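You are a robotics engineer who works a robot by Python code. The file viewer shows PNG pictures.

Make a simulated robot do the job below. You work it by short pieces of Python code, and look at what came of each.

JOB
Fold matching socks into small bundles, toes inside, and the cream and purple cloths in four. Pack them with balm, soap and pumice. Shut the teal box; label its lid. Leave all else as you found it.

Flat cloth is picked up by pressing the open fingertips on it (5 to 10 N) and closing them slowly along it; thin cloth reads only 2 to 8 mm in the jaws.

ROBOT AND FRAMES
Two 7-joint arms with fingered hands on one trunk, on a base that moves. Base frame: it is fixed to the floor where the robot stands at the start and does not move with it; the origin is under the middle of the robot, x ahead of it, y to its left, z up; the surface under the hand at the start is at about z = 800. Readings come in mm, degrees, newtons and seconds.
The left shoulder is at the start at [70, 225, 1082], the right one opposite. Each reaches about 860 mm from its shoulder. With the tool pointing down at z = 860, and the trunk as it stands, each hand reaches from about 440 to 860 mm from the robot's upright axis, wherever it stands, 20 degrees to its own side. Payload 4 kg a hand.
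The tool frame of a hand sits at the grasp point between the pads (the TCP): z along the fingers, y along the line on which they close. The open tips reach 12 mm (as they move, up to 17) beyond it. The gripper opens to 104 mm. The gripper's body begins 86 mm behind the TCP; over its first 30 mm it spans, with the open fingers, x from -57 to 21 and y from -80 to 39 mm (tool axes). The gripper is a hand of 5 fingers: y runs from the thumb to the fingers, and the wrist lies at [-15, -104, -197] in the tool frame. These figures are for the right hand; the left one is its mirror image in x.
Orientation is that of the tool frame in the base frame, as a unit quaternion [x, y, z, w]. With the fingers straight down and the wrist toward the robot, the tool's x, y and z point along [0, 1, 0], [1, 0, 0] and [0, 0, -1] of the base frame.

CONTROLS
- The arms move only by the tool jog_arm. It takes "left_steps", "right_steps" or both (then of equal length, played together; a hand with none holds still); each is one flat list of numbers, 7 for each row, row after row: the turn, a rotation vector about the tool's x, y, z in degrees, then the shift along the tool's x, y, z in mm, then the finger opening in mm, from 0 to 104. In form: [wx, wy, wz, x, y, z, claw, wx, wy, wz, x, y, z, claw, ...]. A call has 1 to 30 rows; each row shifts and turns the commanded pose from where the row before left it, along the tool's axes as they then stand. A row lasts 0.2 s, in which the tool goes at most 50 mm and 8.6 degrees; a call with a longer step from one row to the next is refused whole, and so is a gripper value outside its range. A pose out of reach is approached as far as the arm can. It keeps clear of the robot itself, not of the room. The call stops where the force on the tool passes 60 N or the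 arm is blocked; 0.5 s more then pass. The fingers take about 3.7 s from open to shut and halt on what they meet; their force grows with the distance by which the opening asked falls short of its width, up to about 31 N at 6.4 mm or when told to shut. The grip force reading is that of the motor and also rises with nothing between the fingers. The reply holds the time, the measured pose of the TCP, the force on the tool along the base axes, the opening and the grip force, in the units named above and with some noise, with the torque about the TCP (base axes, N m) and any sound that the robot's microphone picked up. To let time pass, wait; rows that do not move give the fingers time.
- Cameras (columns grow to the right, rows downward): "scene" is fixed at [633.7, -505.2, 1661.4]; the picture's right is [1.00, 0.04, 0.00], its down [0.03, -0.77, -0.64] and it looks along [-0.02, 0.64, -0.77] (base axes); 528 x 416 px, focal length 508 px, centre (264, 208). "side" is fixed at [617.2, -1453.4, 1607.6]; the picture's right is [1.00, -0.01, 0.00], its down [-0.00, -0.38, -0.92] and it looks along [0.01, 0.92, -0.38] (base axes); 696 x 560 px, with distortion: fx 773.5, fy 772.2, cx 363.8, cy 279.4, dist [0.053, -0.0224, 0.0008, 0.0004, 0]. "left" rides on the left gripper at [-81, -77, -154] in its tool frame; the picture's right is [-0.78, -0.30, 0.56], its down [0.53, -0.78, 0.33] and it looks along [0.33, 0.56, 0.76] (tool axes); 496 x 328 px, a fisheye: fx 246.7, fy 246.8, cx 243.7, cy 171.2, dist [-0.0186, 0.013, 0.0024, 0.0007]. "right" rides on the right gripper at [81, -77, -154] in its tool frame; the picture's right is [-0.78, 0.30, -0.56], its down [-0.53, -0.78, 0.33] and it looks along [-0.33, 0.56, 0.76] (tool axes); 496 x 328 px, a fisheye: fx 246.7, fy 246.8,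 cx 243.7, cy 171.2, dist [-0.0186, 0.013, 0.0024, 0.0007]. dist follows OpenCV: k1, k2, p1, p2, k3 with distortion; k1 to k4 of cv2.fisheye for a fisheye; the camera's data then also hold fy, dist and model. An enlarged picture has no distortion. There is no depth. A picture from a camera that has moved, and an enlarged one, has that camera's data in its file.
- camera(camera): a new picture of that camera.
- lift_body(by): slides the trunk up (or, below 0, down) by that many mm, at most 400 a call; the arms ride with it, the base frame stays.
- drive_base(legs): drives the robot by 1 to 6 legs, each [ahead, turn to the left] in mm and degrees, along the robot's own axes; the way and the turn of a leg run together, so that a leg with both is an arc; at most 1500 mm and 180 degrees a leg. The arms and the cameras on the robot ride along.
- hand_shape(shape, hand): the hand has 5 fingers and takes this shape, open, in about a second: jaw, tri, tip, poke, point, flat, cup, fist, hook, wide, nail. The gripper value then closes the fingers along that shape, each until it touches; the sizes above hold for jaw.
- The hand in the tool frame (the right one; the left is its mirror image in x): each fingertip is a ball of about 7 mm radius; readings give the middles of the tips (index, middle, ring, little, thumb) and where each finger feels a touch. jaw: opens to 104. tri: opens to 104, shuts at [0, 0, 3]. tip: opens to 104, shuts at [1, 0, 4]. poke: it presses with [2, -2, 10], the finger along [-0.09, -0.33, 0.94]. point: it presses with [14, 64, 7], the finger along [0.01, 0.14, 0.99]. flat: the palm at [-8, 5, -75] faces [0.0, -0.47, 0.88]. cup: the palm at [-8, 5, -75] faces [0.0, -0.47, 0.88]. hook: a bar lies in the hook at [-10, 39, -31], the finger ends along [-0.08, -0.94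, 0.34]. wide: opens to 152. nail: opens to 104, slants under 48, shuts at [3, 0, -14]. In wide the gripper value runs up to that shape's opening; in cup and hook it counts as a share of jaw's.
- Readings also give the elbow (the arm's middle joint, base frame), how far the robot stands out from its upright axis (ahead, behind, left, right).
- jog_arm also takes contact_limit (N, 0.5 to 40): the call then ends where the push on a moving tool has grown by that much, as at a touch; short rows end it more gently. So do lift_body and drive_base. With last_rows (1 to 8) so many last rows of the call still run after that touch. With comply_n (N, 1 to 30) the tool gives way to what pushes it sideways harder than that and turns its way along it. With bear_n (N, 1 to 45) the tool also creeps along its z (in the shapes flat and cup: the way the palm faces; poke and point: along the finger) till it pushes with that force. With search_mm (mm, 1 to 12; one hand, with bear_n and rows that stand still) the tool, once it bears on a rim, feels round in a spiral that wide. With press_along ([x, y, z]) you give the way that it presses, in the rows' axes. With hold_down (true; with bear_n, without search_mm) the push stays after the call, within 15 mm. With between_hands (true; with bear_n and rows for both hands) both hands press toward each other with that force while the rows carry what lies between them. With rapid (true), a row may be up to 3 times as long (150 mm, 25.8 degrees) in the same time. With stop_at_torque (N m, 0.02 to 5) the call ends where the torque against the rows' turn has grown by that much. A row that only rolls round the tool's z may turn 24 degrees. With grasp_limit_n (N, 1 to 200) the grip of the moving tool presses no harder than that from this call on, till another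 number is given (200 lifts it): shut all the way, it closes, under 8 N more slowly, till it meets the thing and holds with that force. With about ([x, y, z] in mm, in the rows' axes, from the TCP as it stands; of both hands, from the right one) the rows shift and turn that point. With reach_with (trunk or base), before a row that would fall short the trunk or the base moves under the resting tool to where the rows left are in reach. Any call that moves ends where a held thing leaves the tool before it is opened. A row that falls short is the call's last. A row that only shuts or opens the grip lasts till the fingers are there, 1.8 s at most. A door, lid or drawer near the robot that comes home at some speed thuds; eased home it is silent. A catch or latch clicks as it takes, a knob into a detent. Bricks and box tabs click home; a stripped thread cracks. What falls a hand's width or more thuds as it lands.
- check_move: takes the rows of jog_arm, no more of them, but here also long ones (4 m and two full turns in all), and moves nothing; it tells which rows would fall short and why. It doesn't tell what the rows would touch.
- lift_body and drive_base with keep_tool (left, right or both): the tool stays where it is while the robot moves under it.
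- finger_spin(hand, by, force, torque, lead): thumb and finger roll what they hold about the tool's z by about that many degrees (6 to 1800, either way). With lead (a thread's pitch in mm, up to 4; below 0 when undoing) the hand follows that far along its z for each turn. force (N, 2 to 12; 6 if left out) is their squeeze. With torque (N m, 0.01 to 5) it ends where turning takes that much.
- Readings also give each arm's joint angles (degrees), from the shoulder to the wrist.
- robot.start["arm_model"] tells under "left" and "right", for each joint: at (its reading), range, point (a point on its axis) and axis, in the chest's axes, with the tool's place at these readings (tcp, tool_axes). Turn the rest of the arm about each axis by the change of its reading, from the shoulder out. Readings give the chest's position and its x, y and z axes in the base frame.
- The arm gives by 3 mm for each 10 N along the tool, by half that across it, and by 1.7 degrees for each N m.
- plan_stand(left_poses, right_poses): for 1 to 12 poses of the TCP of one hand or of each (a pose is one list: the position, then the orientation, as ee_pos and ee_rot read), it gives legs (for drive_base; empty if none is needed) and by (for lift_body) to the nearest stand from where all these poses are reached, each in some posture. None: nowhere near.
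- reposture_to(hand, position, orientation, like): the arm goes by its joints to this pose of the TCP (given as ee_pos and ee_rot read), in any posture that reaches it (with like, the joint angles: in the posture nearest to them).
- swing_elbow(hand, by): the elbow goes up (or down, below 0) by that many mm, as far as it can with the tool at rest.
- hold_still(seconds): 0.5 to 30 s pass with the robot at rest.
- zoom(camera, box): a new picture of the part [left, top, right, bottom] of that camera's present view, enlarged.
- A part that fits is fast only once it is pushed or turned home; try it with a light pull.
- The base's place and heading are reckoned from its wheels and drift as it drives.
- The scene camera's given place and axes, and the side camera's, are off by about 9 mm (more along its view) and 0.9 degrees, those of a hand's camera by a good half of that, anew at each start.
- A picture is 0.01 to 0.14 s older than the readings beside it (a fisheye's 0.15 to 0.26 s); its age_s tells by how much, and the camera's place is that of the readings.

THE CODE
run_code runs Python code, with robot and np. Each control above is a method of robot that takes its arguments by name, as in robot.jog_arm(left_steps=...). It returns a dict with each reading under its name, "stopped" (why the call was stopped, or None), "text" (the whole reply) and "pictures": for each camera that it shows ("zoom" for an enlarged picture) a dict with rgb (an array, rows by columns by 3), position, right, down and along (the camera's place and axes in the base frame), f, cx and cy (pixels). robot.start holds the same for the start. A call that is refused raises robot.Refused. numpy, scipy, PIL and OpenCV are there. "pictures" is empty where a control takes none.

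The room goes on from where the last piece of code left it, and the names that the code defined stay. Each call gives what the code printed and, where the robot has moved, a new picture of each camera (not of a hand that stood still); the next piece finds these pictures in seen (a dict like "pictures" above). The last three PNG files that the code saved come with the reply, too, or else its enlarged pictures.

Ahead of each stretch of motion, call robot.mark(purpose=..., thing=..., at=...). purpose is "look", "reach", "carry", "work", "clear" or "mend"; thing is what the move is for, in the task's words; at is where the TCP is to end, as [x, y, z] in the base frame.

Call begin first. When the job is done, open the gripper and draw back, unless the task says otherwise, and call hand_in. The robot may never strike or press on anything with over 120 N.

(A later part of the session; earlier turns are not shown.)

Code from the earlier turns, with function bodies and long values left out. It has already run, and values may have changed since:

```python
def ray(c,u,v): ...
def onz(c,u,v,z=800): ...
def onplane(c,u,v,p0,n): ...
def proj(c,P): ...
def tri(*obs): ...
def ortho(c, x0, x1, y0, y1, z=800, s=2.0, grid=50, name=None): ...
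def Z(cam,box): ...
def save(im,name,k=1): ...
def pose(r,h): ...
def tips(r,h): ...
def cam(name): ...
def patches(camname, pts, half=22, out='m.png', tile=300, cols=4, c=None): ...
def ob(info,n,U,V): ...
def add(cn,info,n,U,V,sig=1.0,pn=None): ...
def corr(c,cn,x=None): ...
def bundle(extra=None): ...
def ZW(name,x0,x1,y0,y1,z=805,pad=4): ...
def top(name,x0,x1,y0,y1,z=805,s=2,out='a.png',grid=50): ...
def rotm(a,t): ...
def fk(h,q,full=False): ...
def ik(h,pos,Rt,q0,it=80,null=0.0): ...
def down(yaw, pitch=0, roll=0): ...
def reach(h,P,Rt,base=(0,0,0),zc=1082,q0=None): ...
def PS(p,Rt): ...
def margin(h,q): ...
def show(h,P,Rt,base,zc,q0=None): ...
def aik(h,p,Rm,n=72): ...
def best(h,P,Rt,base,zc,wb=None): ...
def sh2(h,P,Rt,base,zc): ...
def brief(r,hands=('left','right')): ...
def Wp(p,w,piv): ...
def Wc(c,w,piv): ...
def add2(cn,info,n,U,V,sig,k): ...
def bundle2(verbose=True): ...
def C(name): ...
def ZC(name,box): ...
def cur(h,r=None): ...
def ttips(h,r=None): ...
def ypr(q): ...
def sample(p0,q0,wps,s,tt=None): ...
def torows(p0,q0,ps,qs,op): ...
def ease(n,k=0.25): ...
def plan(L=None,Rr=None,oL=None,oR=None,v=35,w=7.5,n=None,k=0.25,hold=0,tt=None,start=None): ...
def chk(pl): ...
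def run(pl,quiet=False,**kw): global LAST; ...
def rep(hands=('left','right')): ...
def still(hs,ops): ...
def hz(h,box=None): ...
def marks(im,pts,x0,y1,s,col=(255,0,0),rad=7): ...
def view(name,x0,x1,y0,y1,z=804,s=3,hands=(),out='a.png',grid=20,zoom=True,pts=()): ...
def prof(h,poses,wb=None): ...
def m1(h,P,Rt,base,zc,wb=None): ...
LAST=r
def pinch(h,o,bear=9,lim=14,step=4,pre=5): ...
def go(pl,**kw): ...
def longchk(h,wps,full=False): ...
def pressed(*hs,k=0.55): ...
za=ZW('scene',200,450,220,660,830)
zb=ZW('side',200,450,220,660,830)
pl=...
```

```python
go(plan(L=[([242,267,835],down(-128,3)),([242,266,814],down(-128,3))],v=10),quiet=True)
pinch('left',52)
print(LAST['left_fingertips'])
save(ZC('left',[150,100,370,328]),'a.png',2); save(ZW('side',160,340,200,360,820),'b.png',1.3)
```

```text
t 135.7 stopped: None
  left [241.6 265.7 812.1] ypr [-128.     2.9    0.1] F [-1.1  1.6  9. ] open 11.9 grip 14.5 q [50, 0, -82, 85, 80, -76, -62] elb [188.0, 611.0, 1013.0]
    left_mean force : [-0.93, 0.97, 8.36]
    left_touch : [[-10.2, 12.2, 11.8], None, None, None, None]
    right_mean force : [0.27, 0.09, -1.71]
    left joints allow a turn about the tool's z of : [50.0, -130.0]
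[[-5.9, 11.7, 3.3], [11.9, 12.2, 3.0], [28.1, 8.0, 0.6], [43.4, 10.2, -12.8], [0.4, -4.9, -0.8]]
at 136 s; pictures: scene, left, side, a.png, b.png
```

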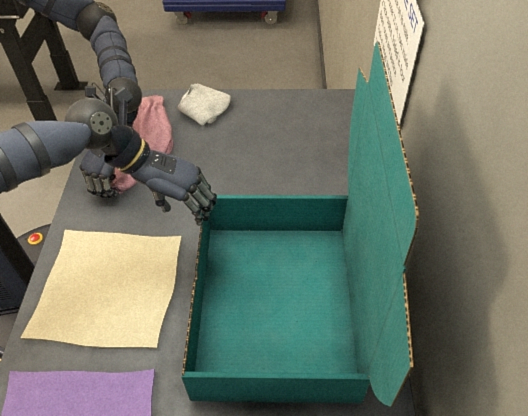

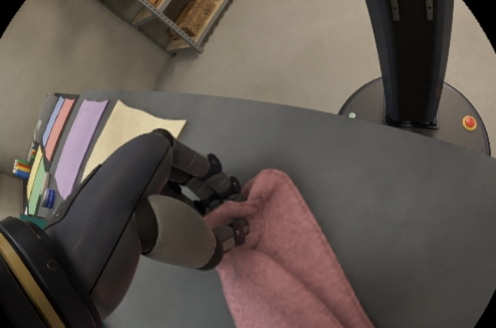

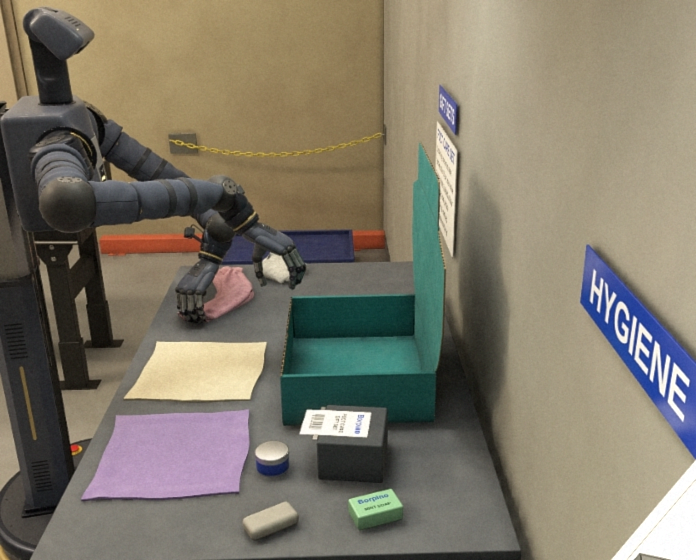

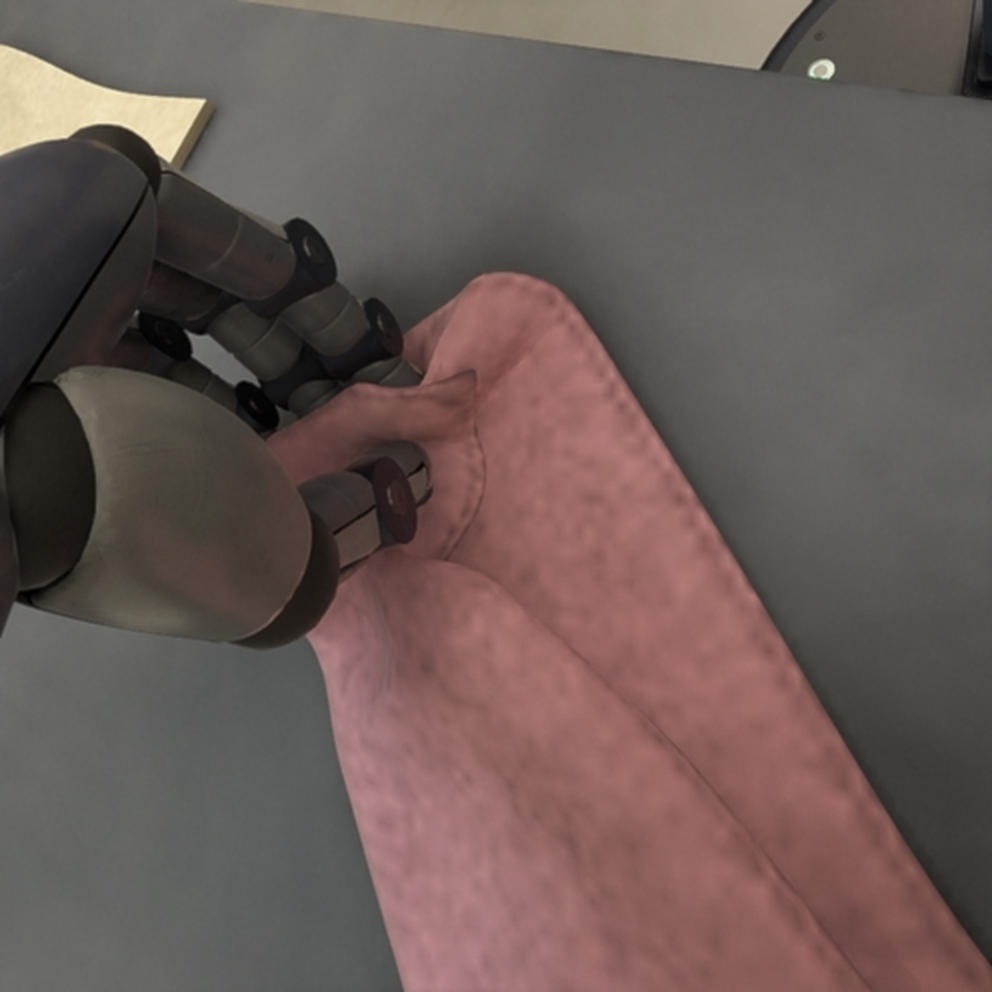

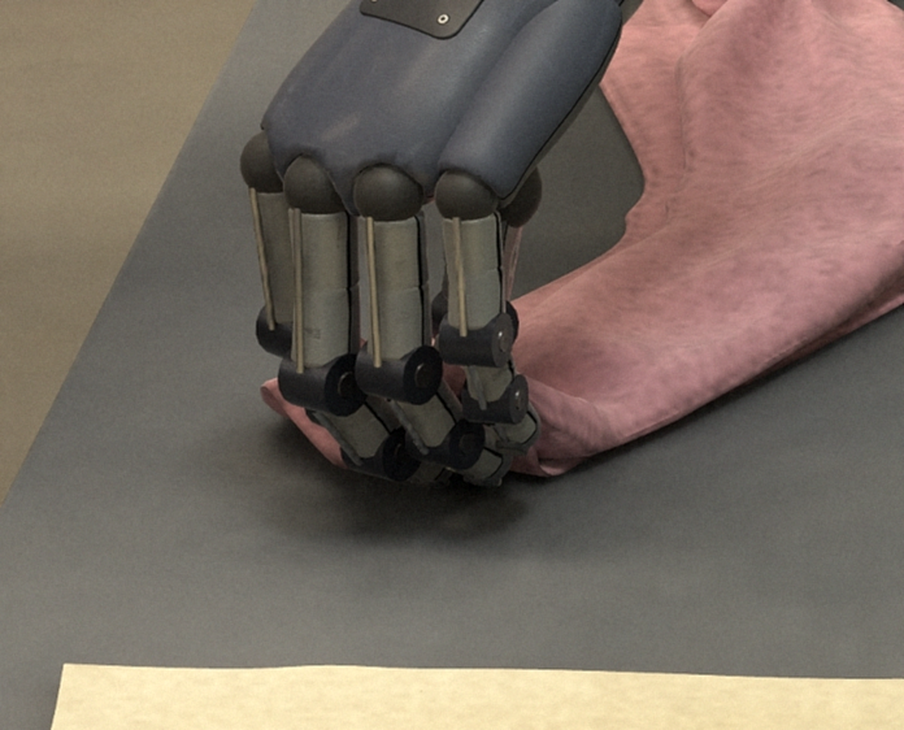

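```python
robot.mark(purpose='work',thing='pink socks, toe fold',at=[283,508,838])
go(plan(L=[([250,278,850],down(-124,0)),([278,330,905],down(-110,-5)),([296,395,925],down(-95,-10))],v=18,start=pressed('left')))
save(ZW('side',180,420,250,600,860),'b.png',1.4); save(ZC('left',[150,100,450,328]),'a.png',2)
```

```text
t 139.2 stopped: None
  left [296.2 395.8 926.1] ypr [-95.5  -9.5   0.4] F [-0.4 -0.6  0.1] open 8.3 grip 14.2 q [49, 27, -61, 107, 88, -70, -43] elb [134.0, 759.0, 1030.0]
    left joints allow a turn about the tool's z of : [160.0, -110.0]
at 140 s; pictures: scene, left, side, b.png, a.png
```

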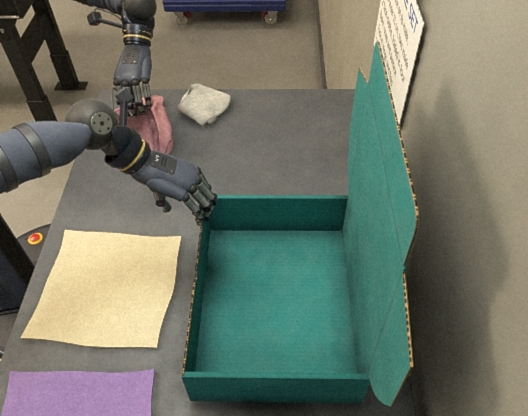

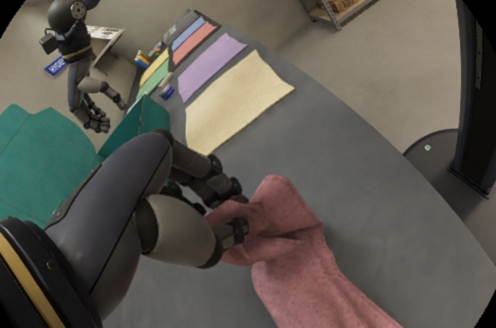

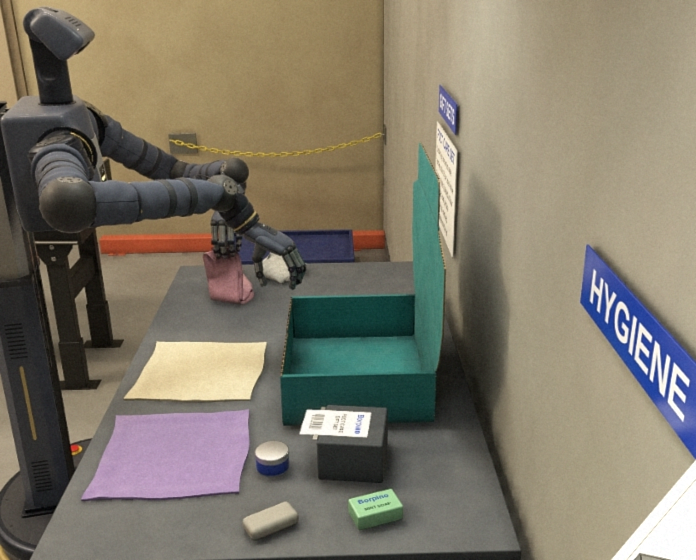

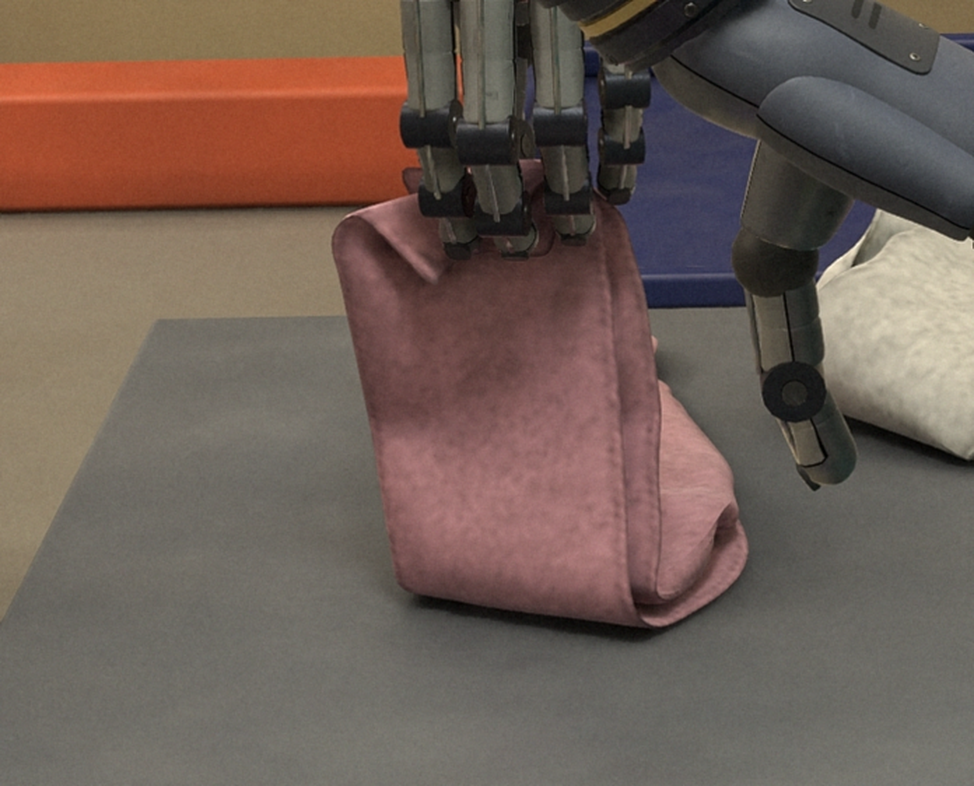

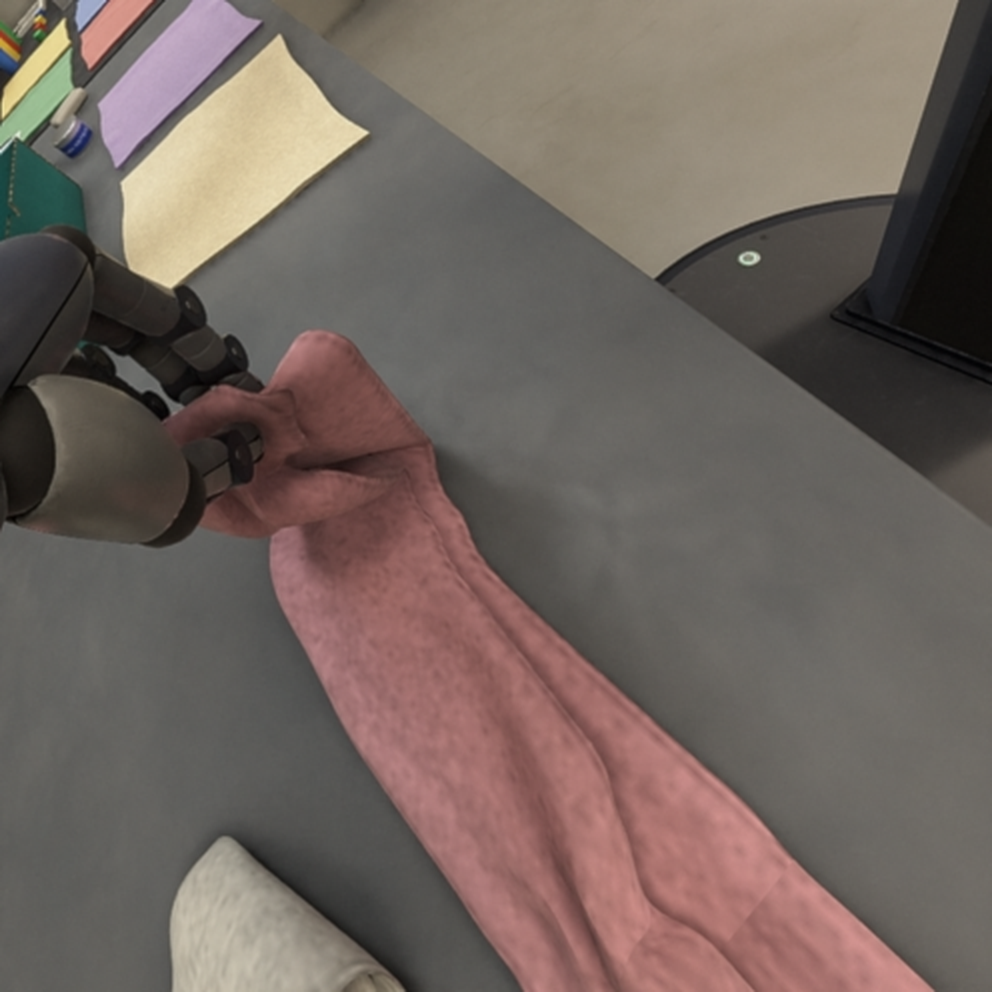

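```python
z=ZC('left',[150,100,450,328]); ortho(z,180,400,330,640,805,3,20,'c.png')
go(plan(L=[([291,460,903],down(-82,-15)),([281,514,840],down(-73,-20))],v=15))
save(ZW('side',180,420,330,620,830),'b.png',1.4); z=ZC('left',[150,100,450,328]); ortho(z,180,400,330,640,808,3,20,'a.png');
```

```text
t 142.8 stopped: None
  left [280.3 513.6 839.3] ypr [-72.6 -20.4  -0.4] F [ 0.  -0.3  0.6] open 8.3 grip 14.0 q [24, 49, -50, 109, 96, -47, -60] elb [-14.0, 835.0, 1020.0]
    left joints allow a turn about the tool's z of : [170.0, -150.0]
at 143 s; pictures: scene, left, side, c.png, b.png, a.png
```

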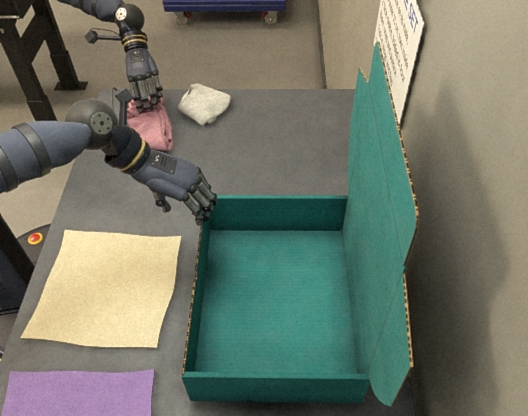

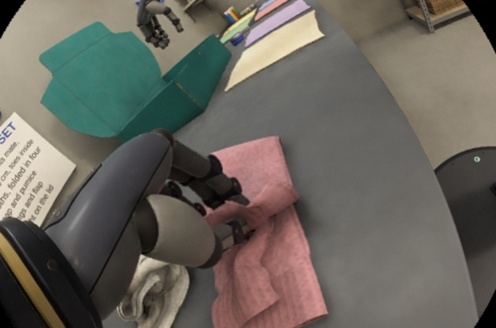

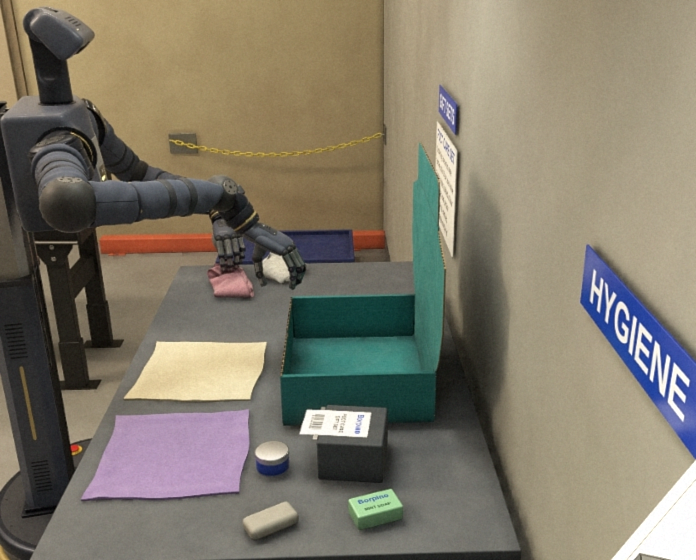

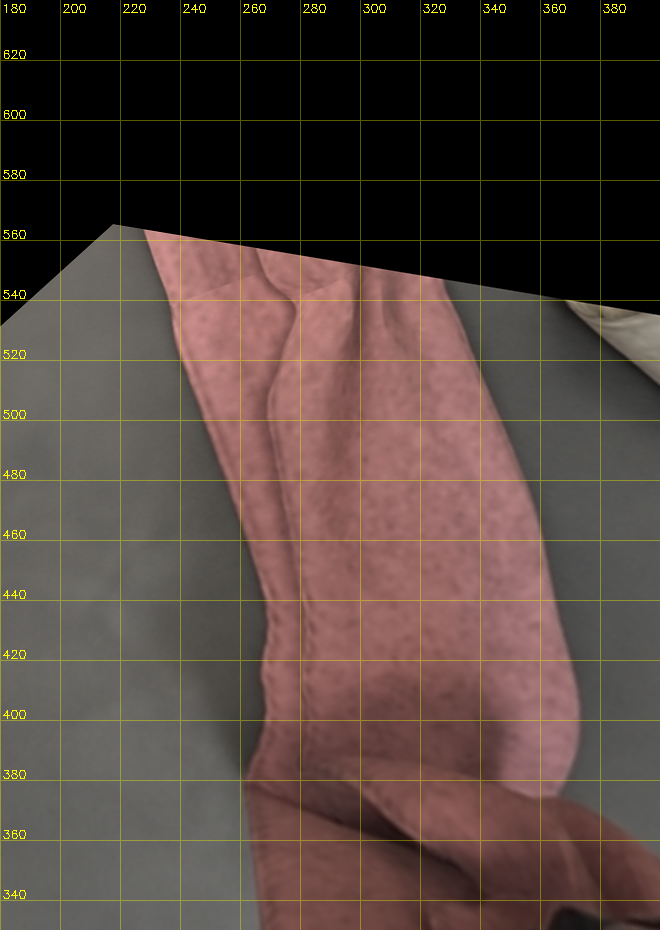

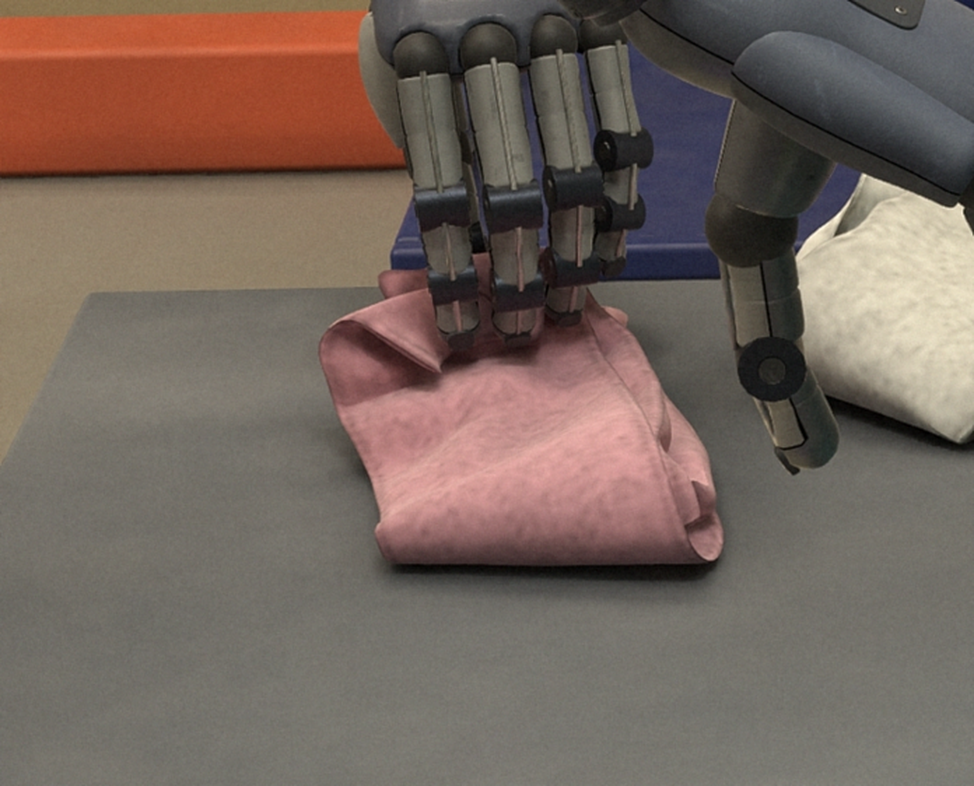

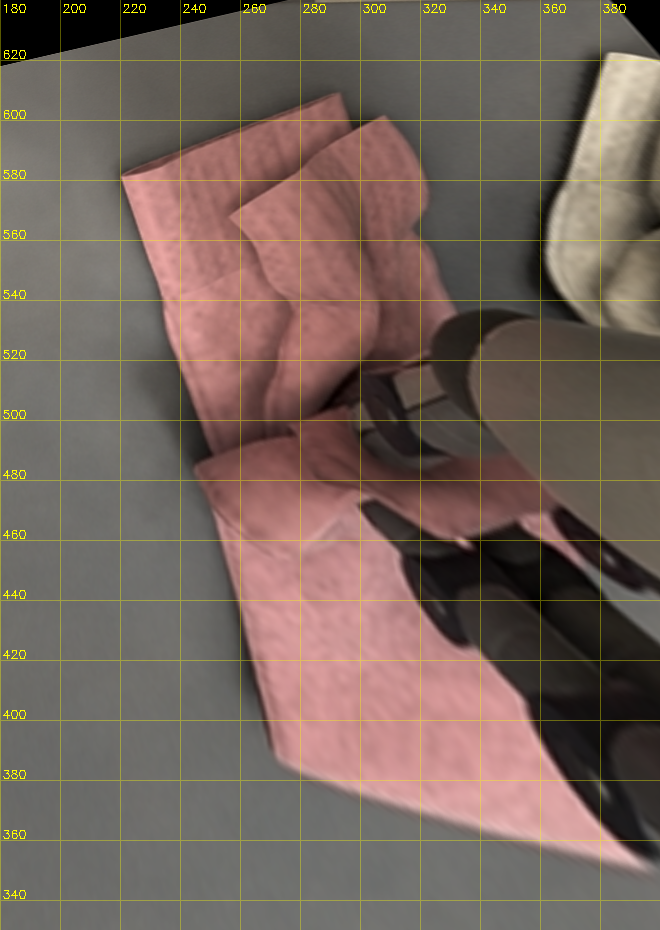

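```python
go(plan(L=[([286,515,833],down(-73,-20))],v=6),quiet=True)
robot.mark(purpose='clear',thing='pink socks',at=[284,520,890])
go(plan(L=[([285,519,838],down(-73,-20))],oL=[40],n=6,k=0),quiet=True)
robot.mark(purpose='reach',thing='pink socks, creased end',at=[318,405,817])
go(plan(L=[([283,524,880],down(-75,-14)),([300,460,895],down(-85,0)),([316,403,862],down(-92,6))],oL=45,v=25))
z=ZC('left',[150,100,450,328]); im=ortho(z,200,420,330,640,812,3,20); save(marks(im,ttips('left')[[0,1,2,4]],200,640,3),'a.png')
save(ZW('side',180,420,330,620,830),'b.png',1.4); save(ZW('scene',180,420,330,620,830),'c.png',1.8)
```

```text
t 147.6 stopped: None
  left [315.8 402.9 861.8] ypr [-92.1   6.2   0.1] F [0.2 1.1 0.4] open 43.6 grip 0.0 q [50, 21, -68, 100, 72, -75, -37] elb [154.0, 729.0, 1026.0]
    left joints allow a turn about the tool's z of : [150.0, -120.0]
at 148 s; pictures: scene, left, side, a.png, b.png, c.png
```

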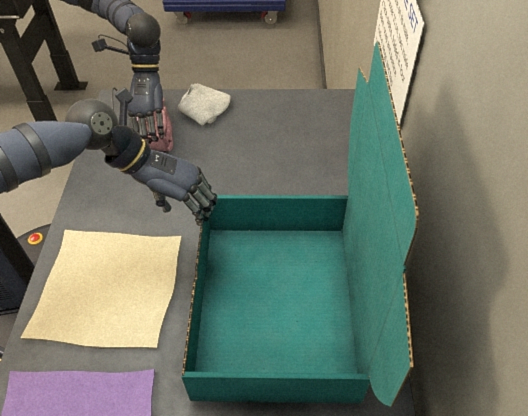

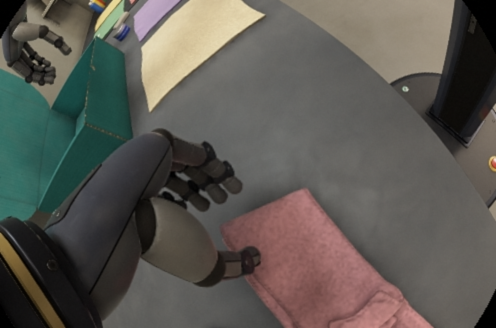

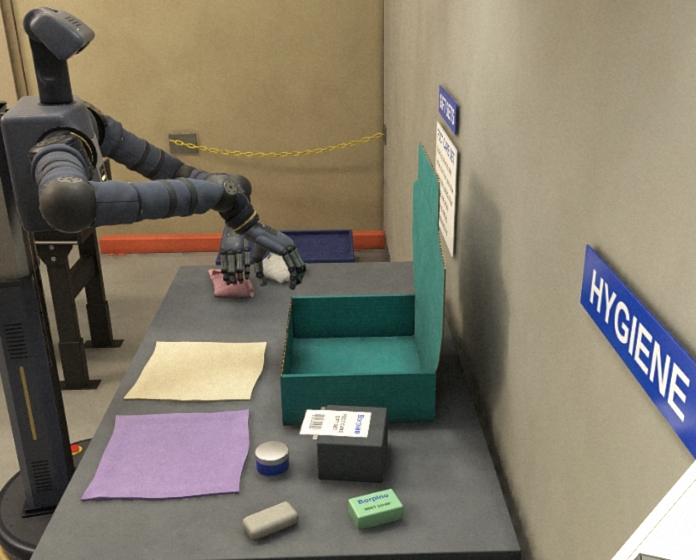

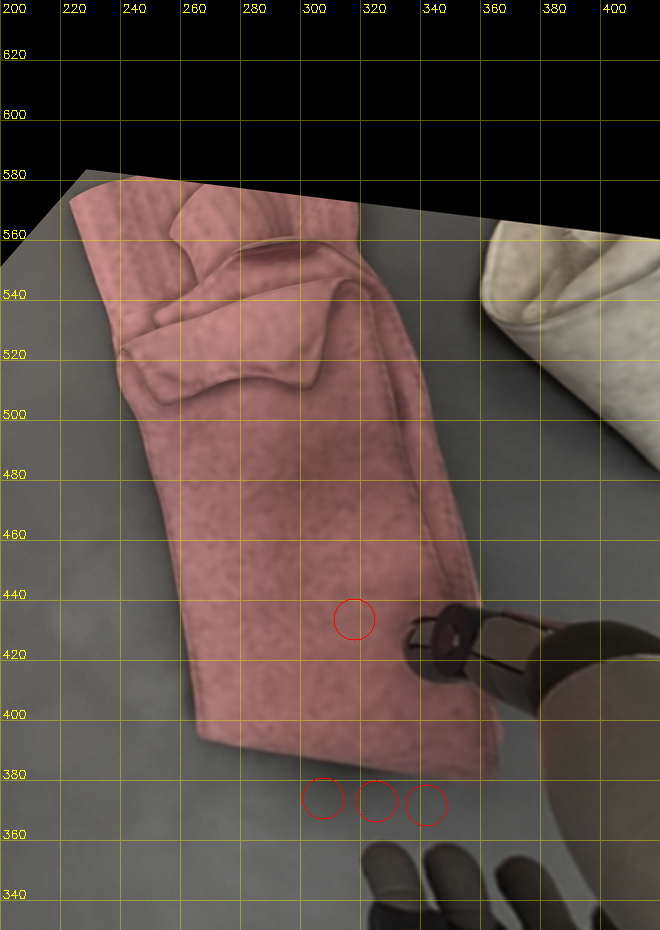

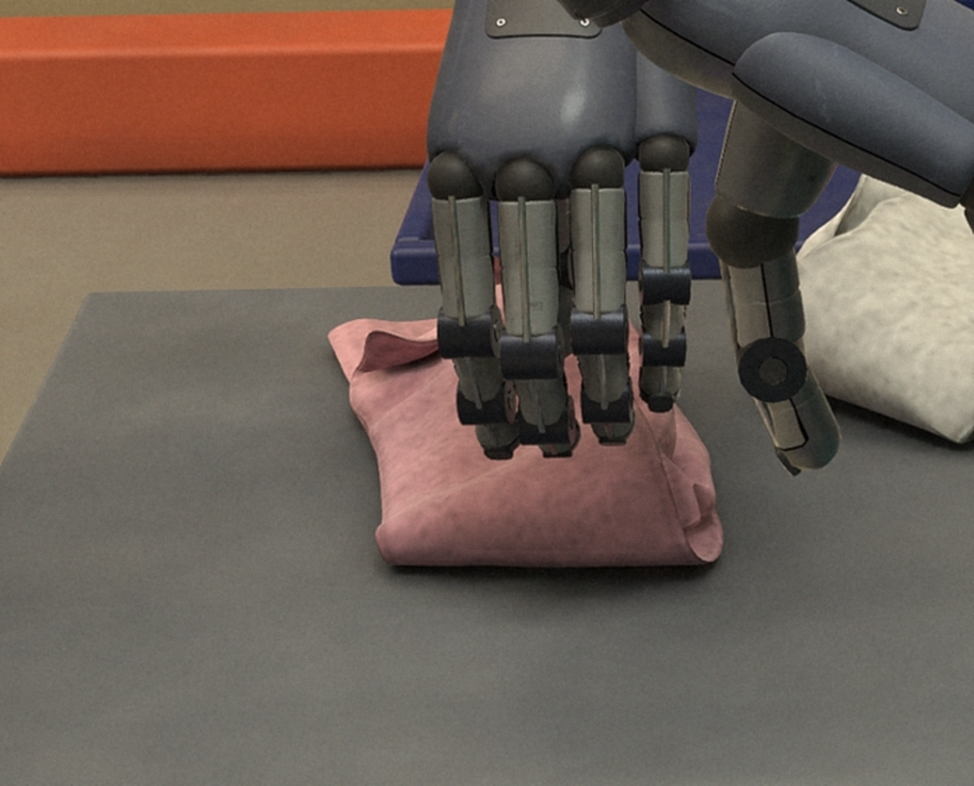

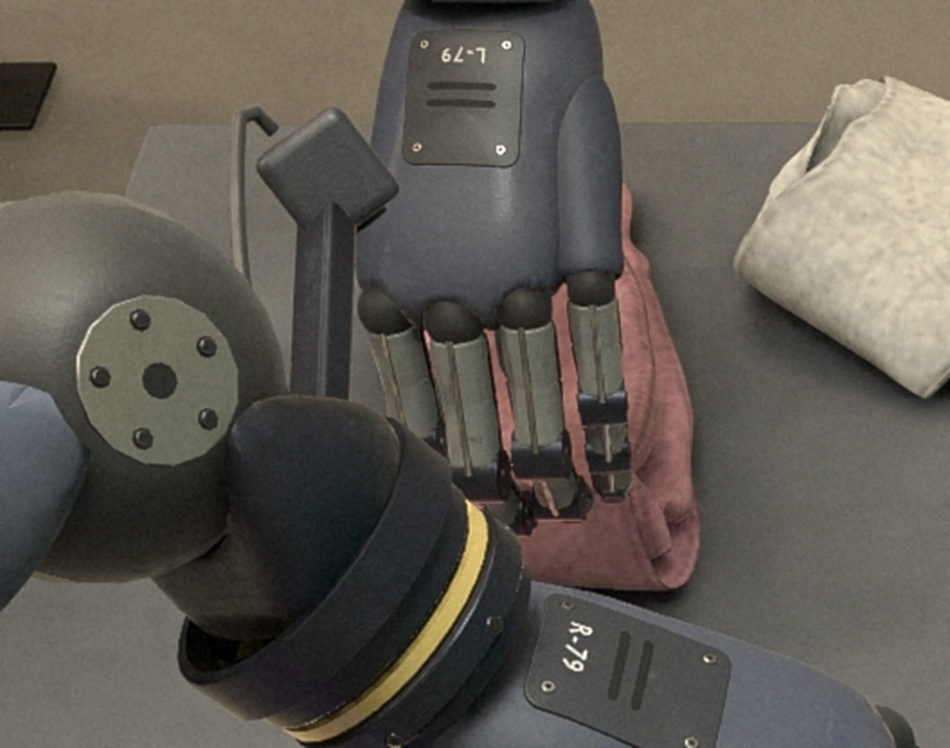

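```python
go(plan(L=[([310,406,840],down(-93,6)),([310,406,816],down(-93,6))],v=12),quiet=True)
pinch('left',45,bear=8)
print(LAST['left_fingertips'])
z=ZC('left',[150,100,450,328]); save(z,'a.png',2); im=ortho(z,200,420,330,640,812,3,20,'c.png')
save(ZW('side',200,420,330,520,820),'b.png',1.3)
```

```text
t 153.2 stopped: None
  left [310.6 406.1 814.7] ypr [-92.7   6.2   0.3] F [-0.4  1.2  8.3] open 12.6 grip 14.0 q [46, 22, -70, 97, 70, -71, -41] elb [139.0, 728.0, 1009.0]
    left_mean force : [-0.33, 1.53, 7.51]
    right_mean force : [0.21, -0.68, -0.96]
    left joints allow a turn about the tool's z of : [150.0, -140.0]
[[-6.3, 11.9, 3.5], [10.0, 11.8, 2.8], [28.2, 9.8, 1.1], [42.3, 10.0, -11.3], [-1.9, -8.8, 0.7]]
at 153 s; pictures: scene, left, side, a.png, c.png, b.png
```

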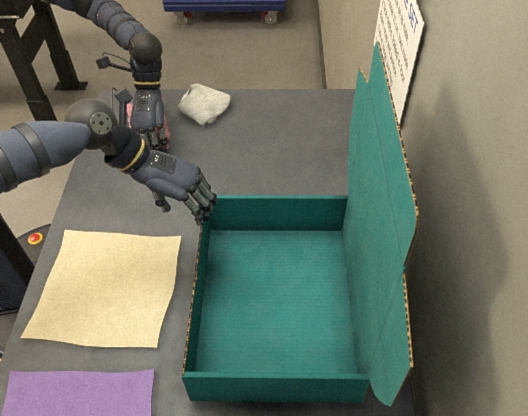

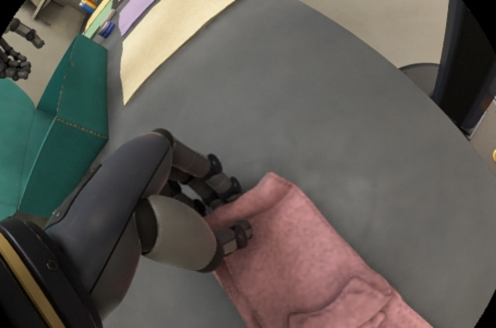

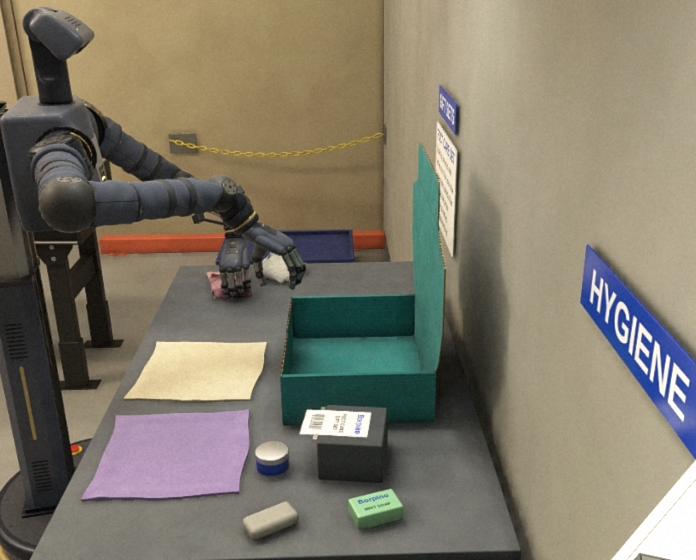

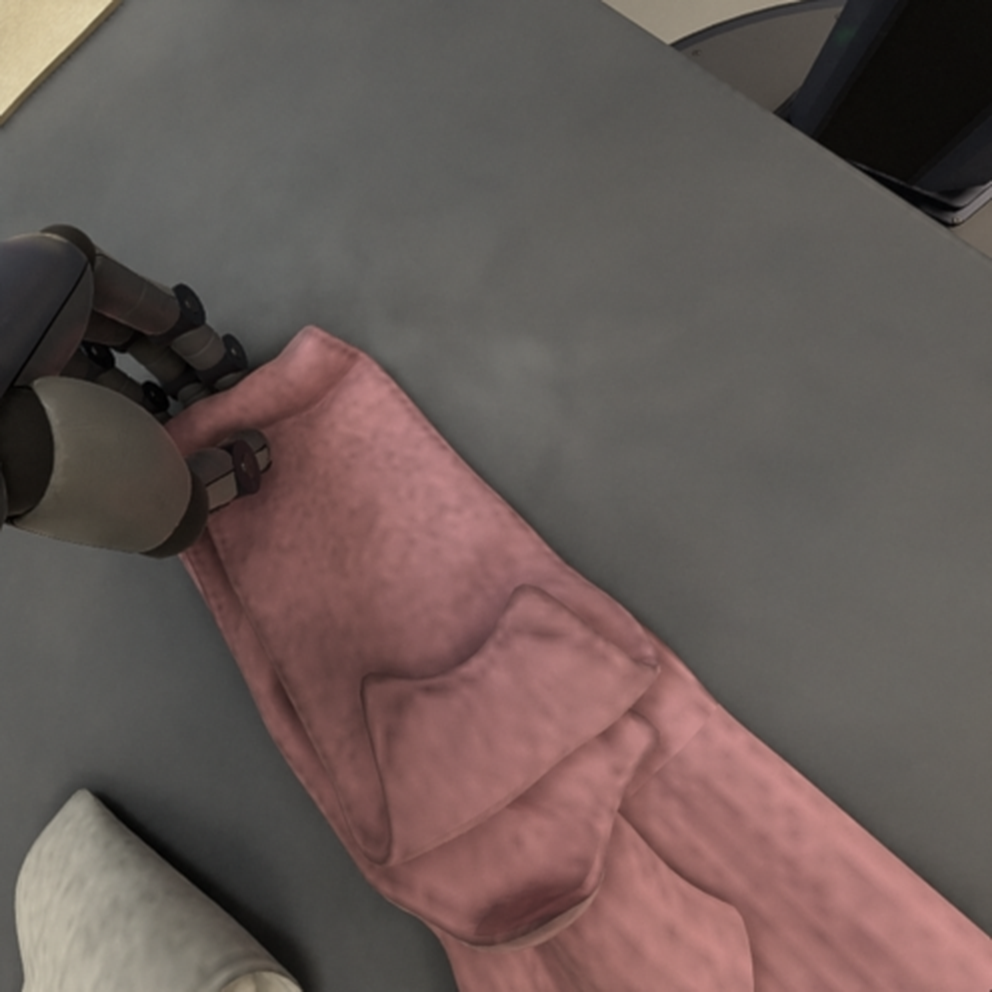

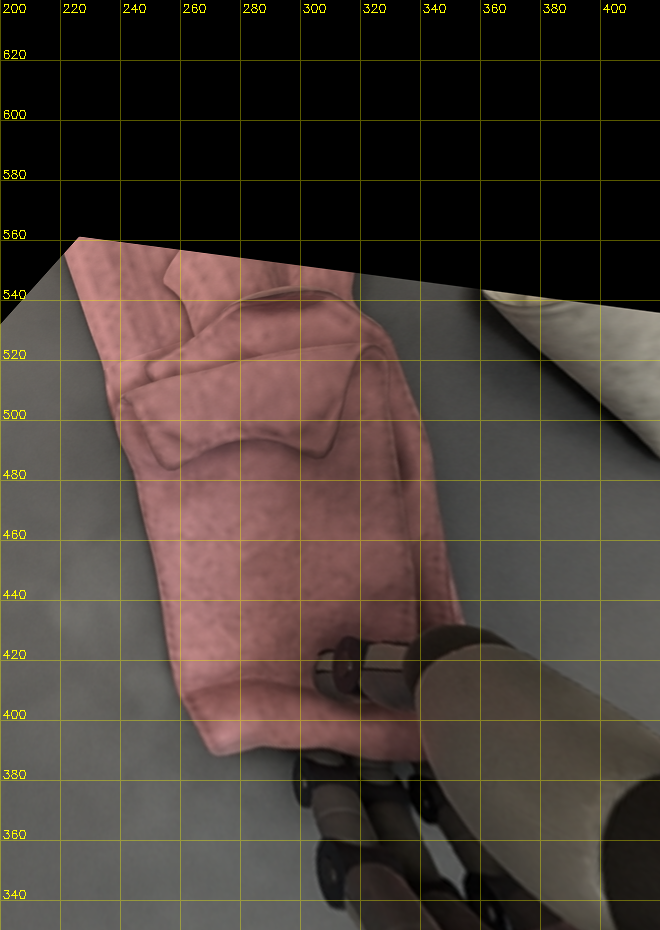

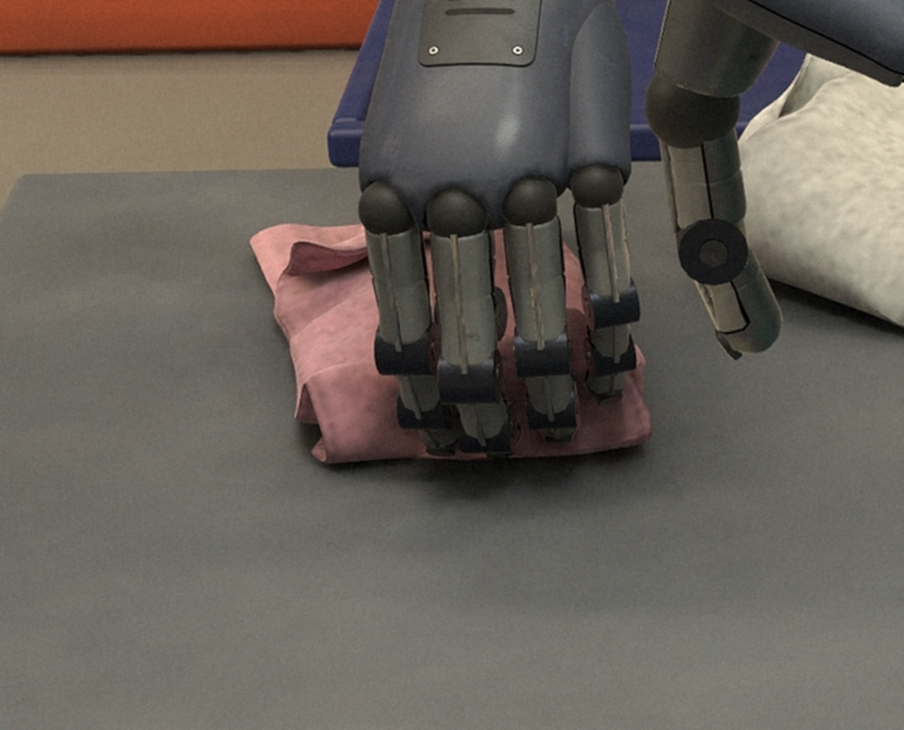

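```python
robot.mark(purpose='work',thing='pink socks, second fold',at=[276,540,858])
go(plan(L=[([309,414,855],down(-90,0)),([298,455,892],down(-80,-8)),([285,505,890],down(-68,-16)),([277,536,860],down(-62,-22))],v=14,start=pressed('left')))
z=ZC('left',[150,100,450,328]); save(z,'a.png',2)
save(ZW('side',190,400,420,640,830),'b.png',1.3); save(ZW('scene',190,400,420,640,830),'c.png',1.8)
```

```text
t 158.0 stopped: None
  left [277.9 537.3 860.8] ypr [-62.3 -22.1  -0.2] F [-0.3  0.   1.3] open 7.9 grip 13.6 q [18, 56, -45, 116, 93, -38, -51] elb [-48.0, 853.0, 1038.0]
    left joints allow a turn about the tool's z of : [240.0, -140.0]
at 158 s; pictures: scene, left, side, a.png, b.png, c.png
```

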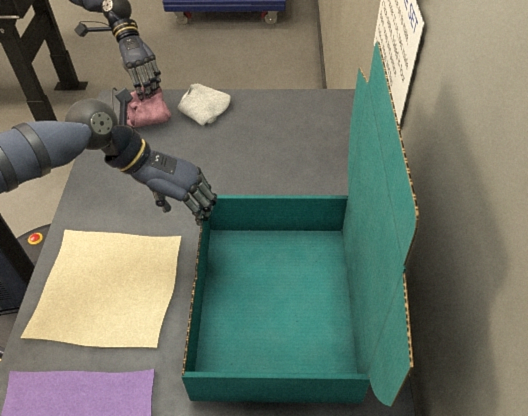

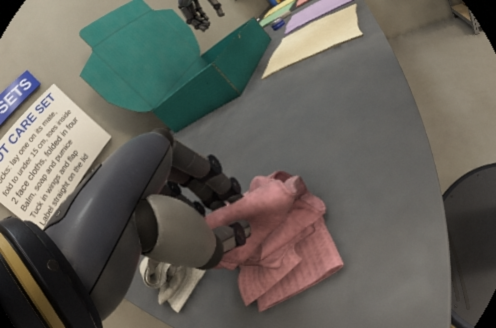

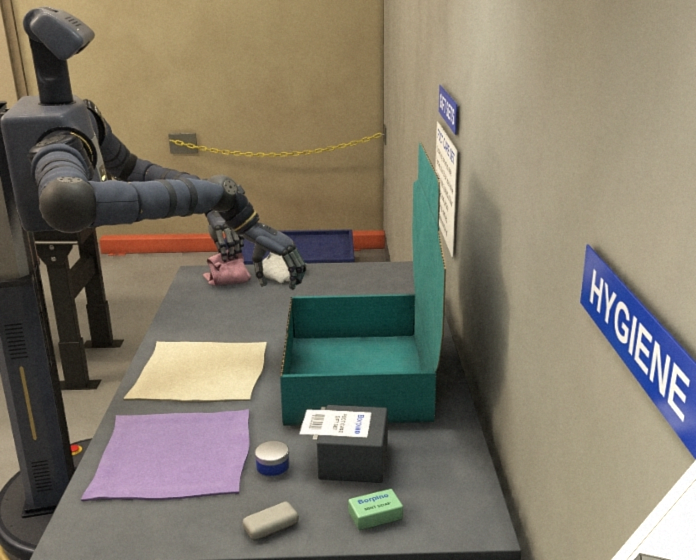

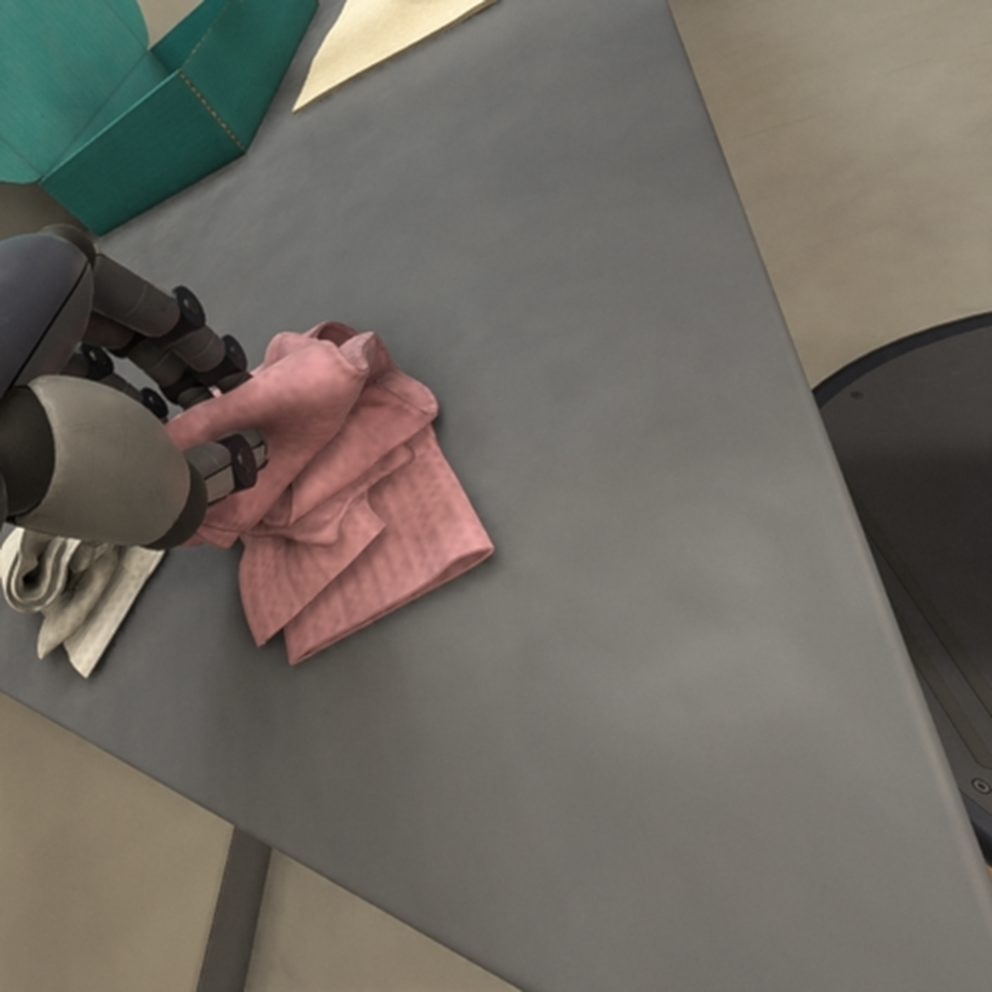

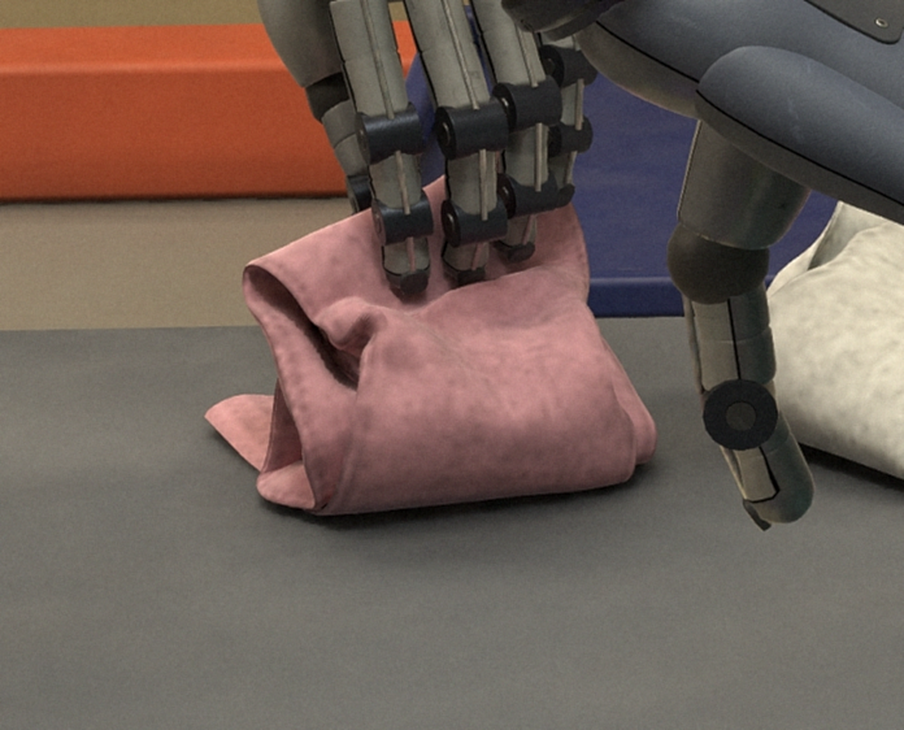

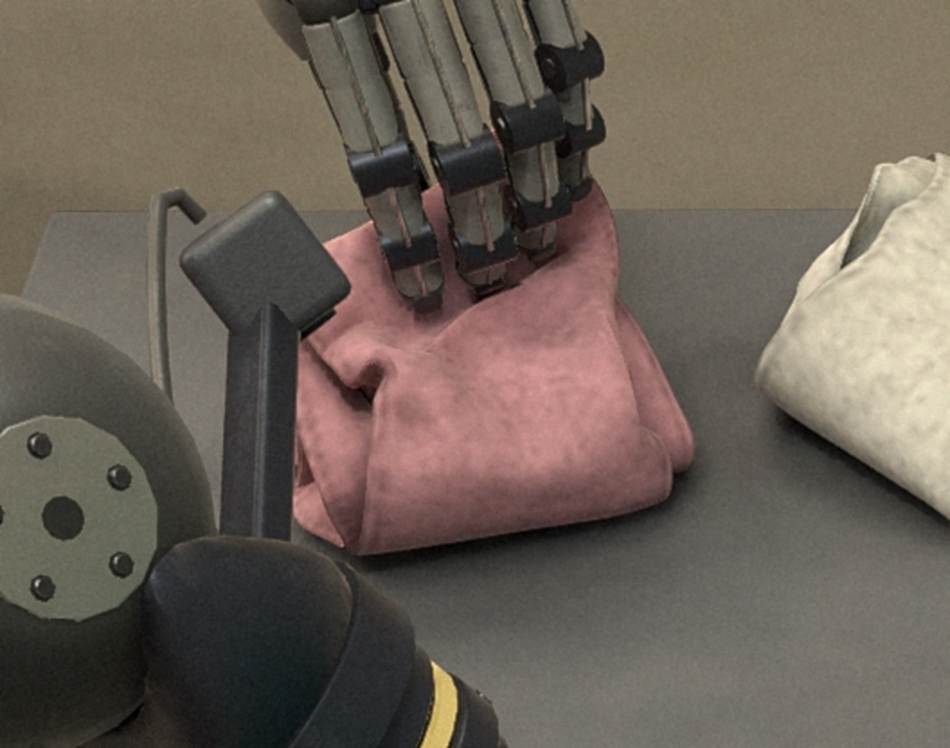

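```python
for n,u,v,zz in [('cuff in',493,550,803),('cuff out',292,663,803),('toe',335,542,825),('toe2',412,455,815),('toe3',437,410,812)]: print(n,onz(z,u/2,v/2,zz))
go(plan(L=[([273,548,847],down(-62,-24))],v=6),quiet=True)
robot.mark(purpose='clear',thing='pink bundle',at=[270,570,920])
go(plan(L=[([268,560,856],down(-62,-24))],oL=[44],n=7,k=0),quiet=True)
go(plan(L=[([264,572,885],down(-60,-18)),([290,580,950],down(-45,-5))],v=25))
z=ZC('left',[150,100,450,328]); save(z,'a.png',2)
save(ZW('side',190,400,420,640,830),'b.png',1.3); save(ZW('scene',190,520,420,640,830),'c.png',1.8)
```

```text
cuff in [212.4 551.8 803. ]
cuff out [277.9 595.5 803. ]
toe [254.3 561.1 825. ]
toe2 [237.  525.1 815. ]
toe3 [231.3 505.5 812. ]
t 162.5 stopped: None
  left [290.  580.2 951.1] ypr [-44.8  -4.9  -0. ] F [-1.5  1.7 -1.3] open 43.2 grip 0.0 q [34, 59, -43, 129, 68, -60, -1] elb [-13.0, 872.0, 1080.0]
    left joints allow a turn about the tool's z of : [200.0, -80.0]
at 163 s; pictures: scene, left, side, a.png, b.png, c.png
```

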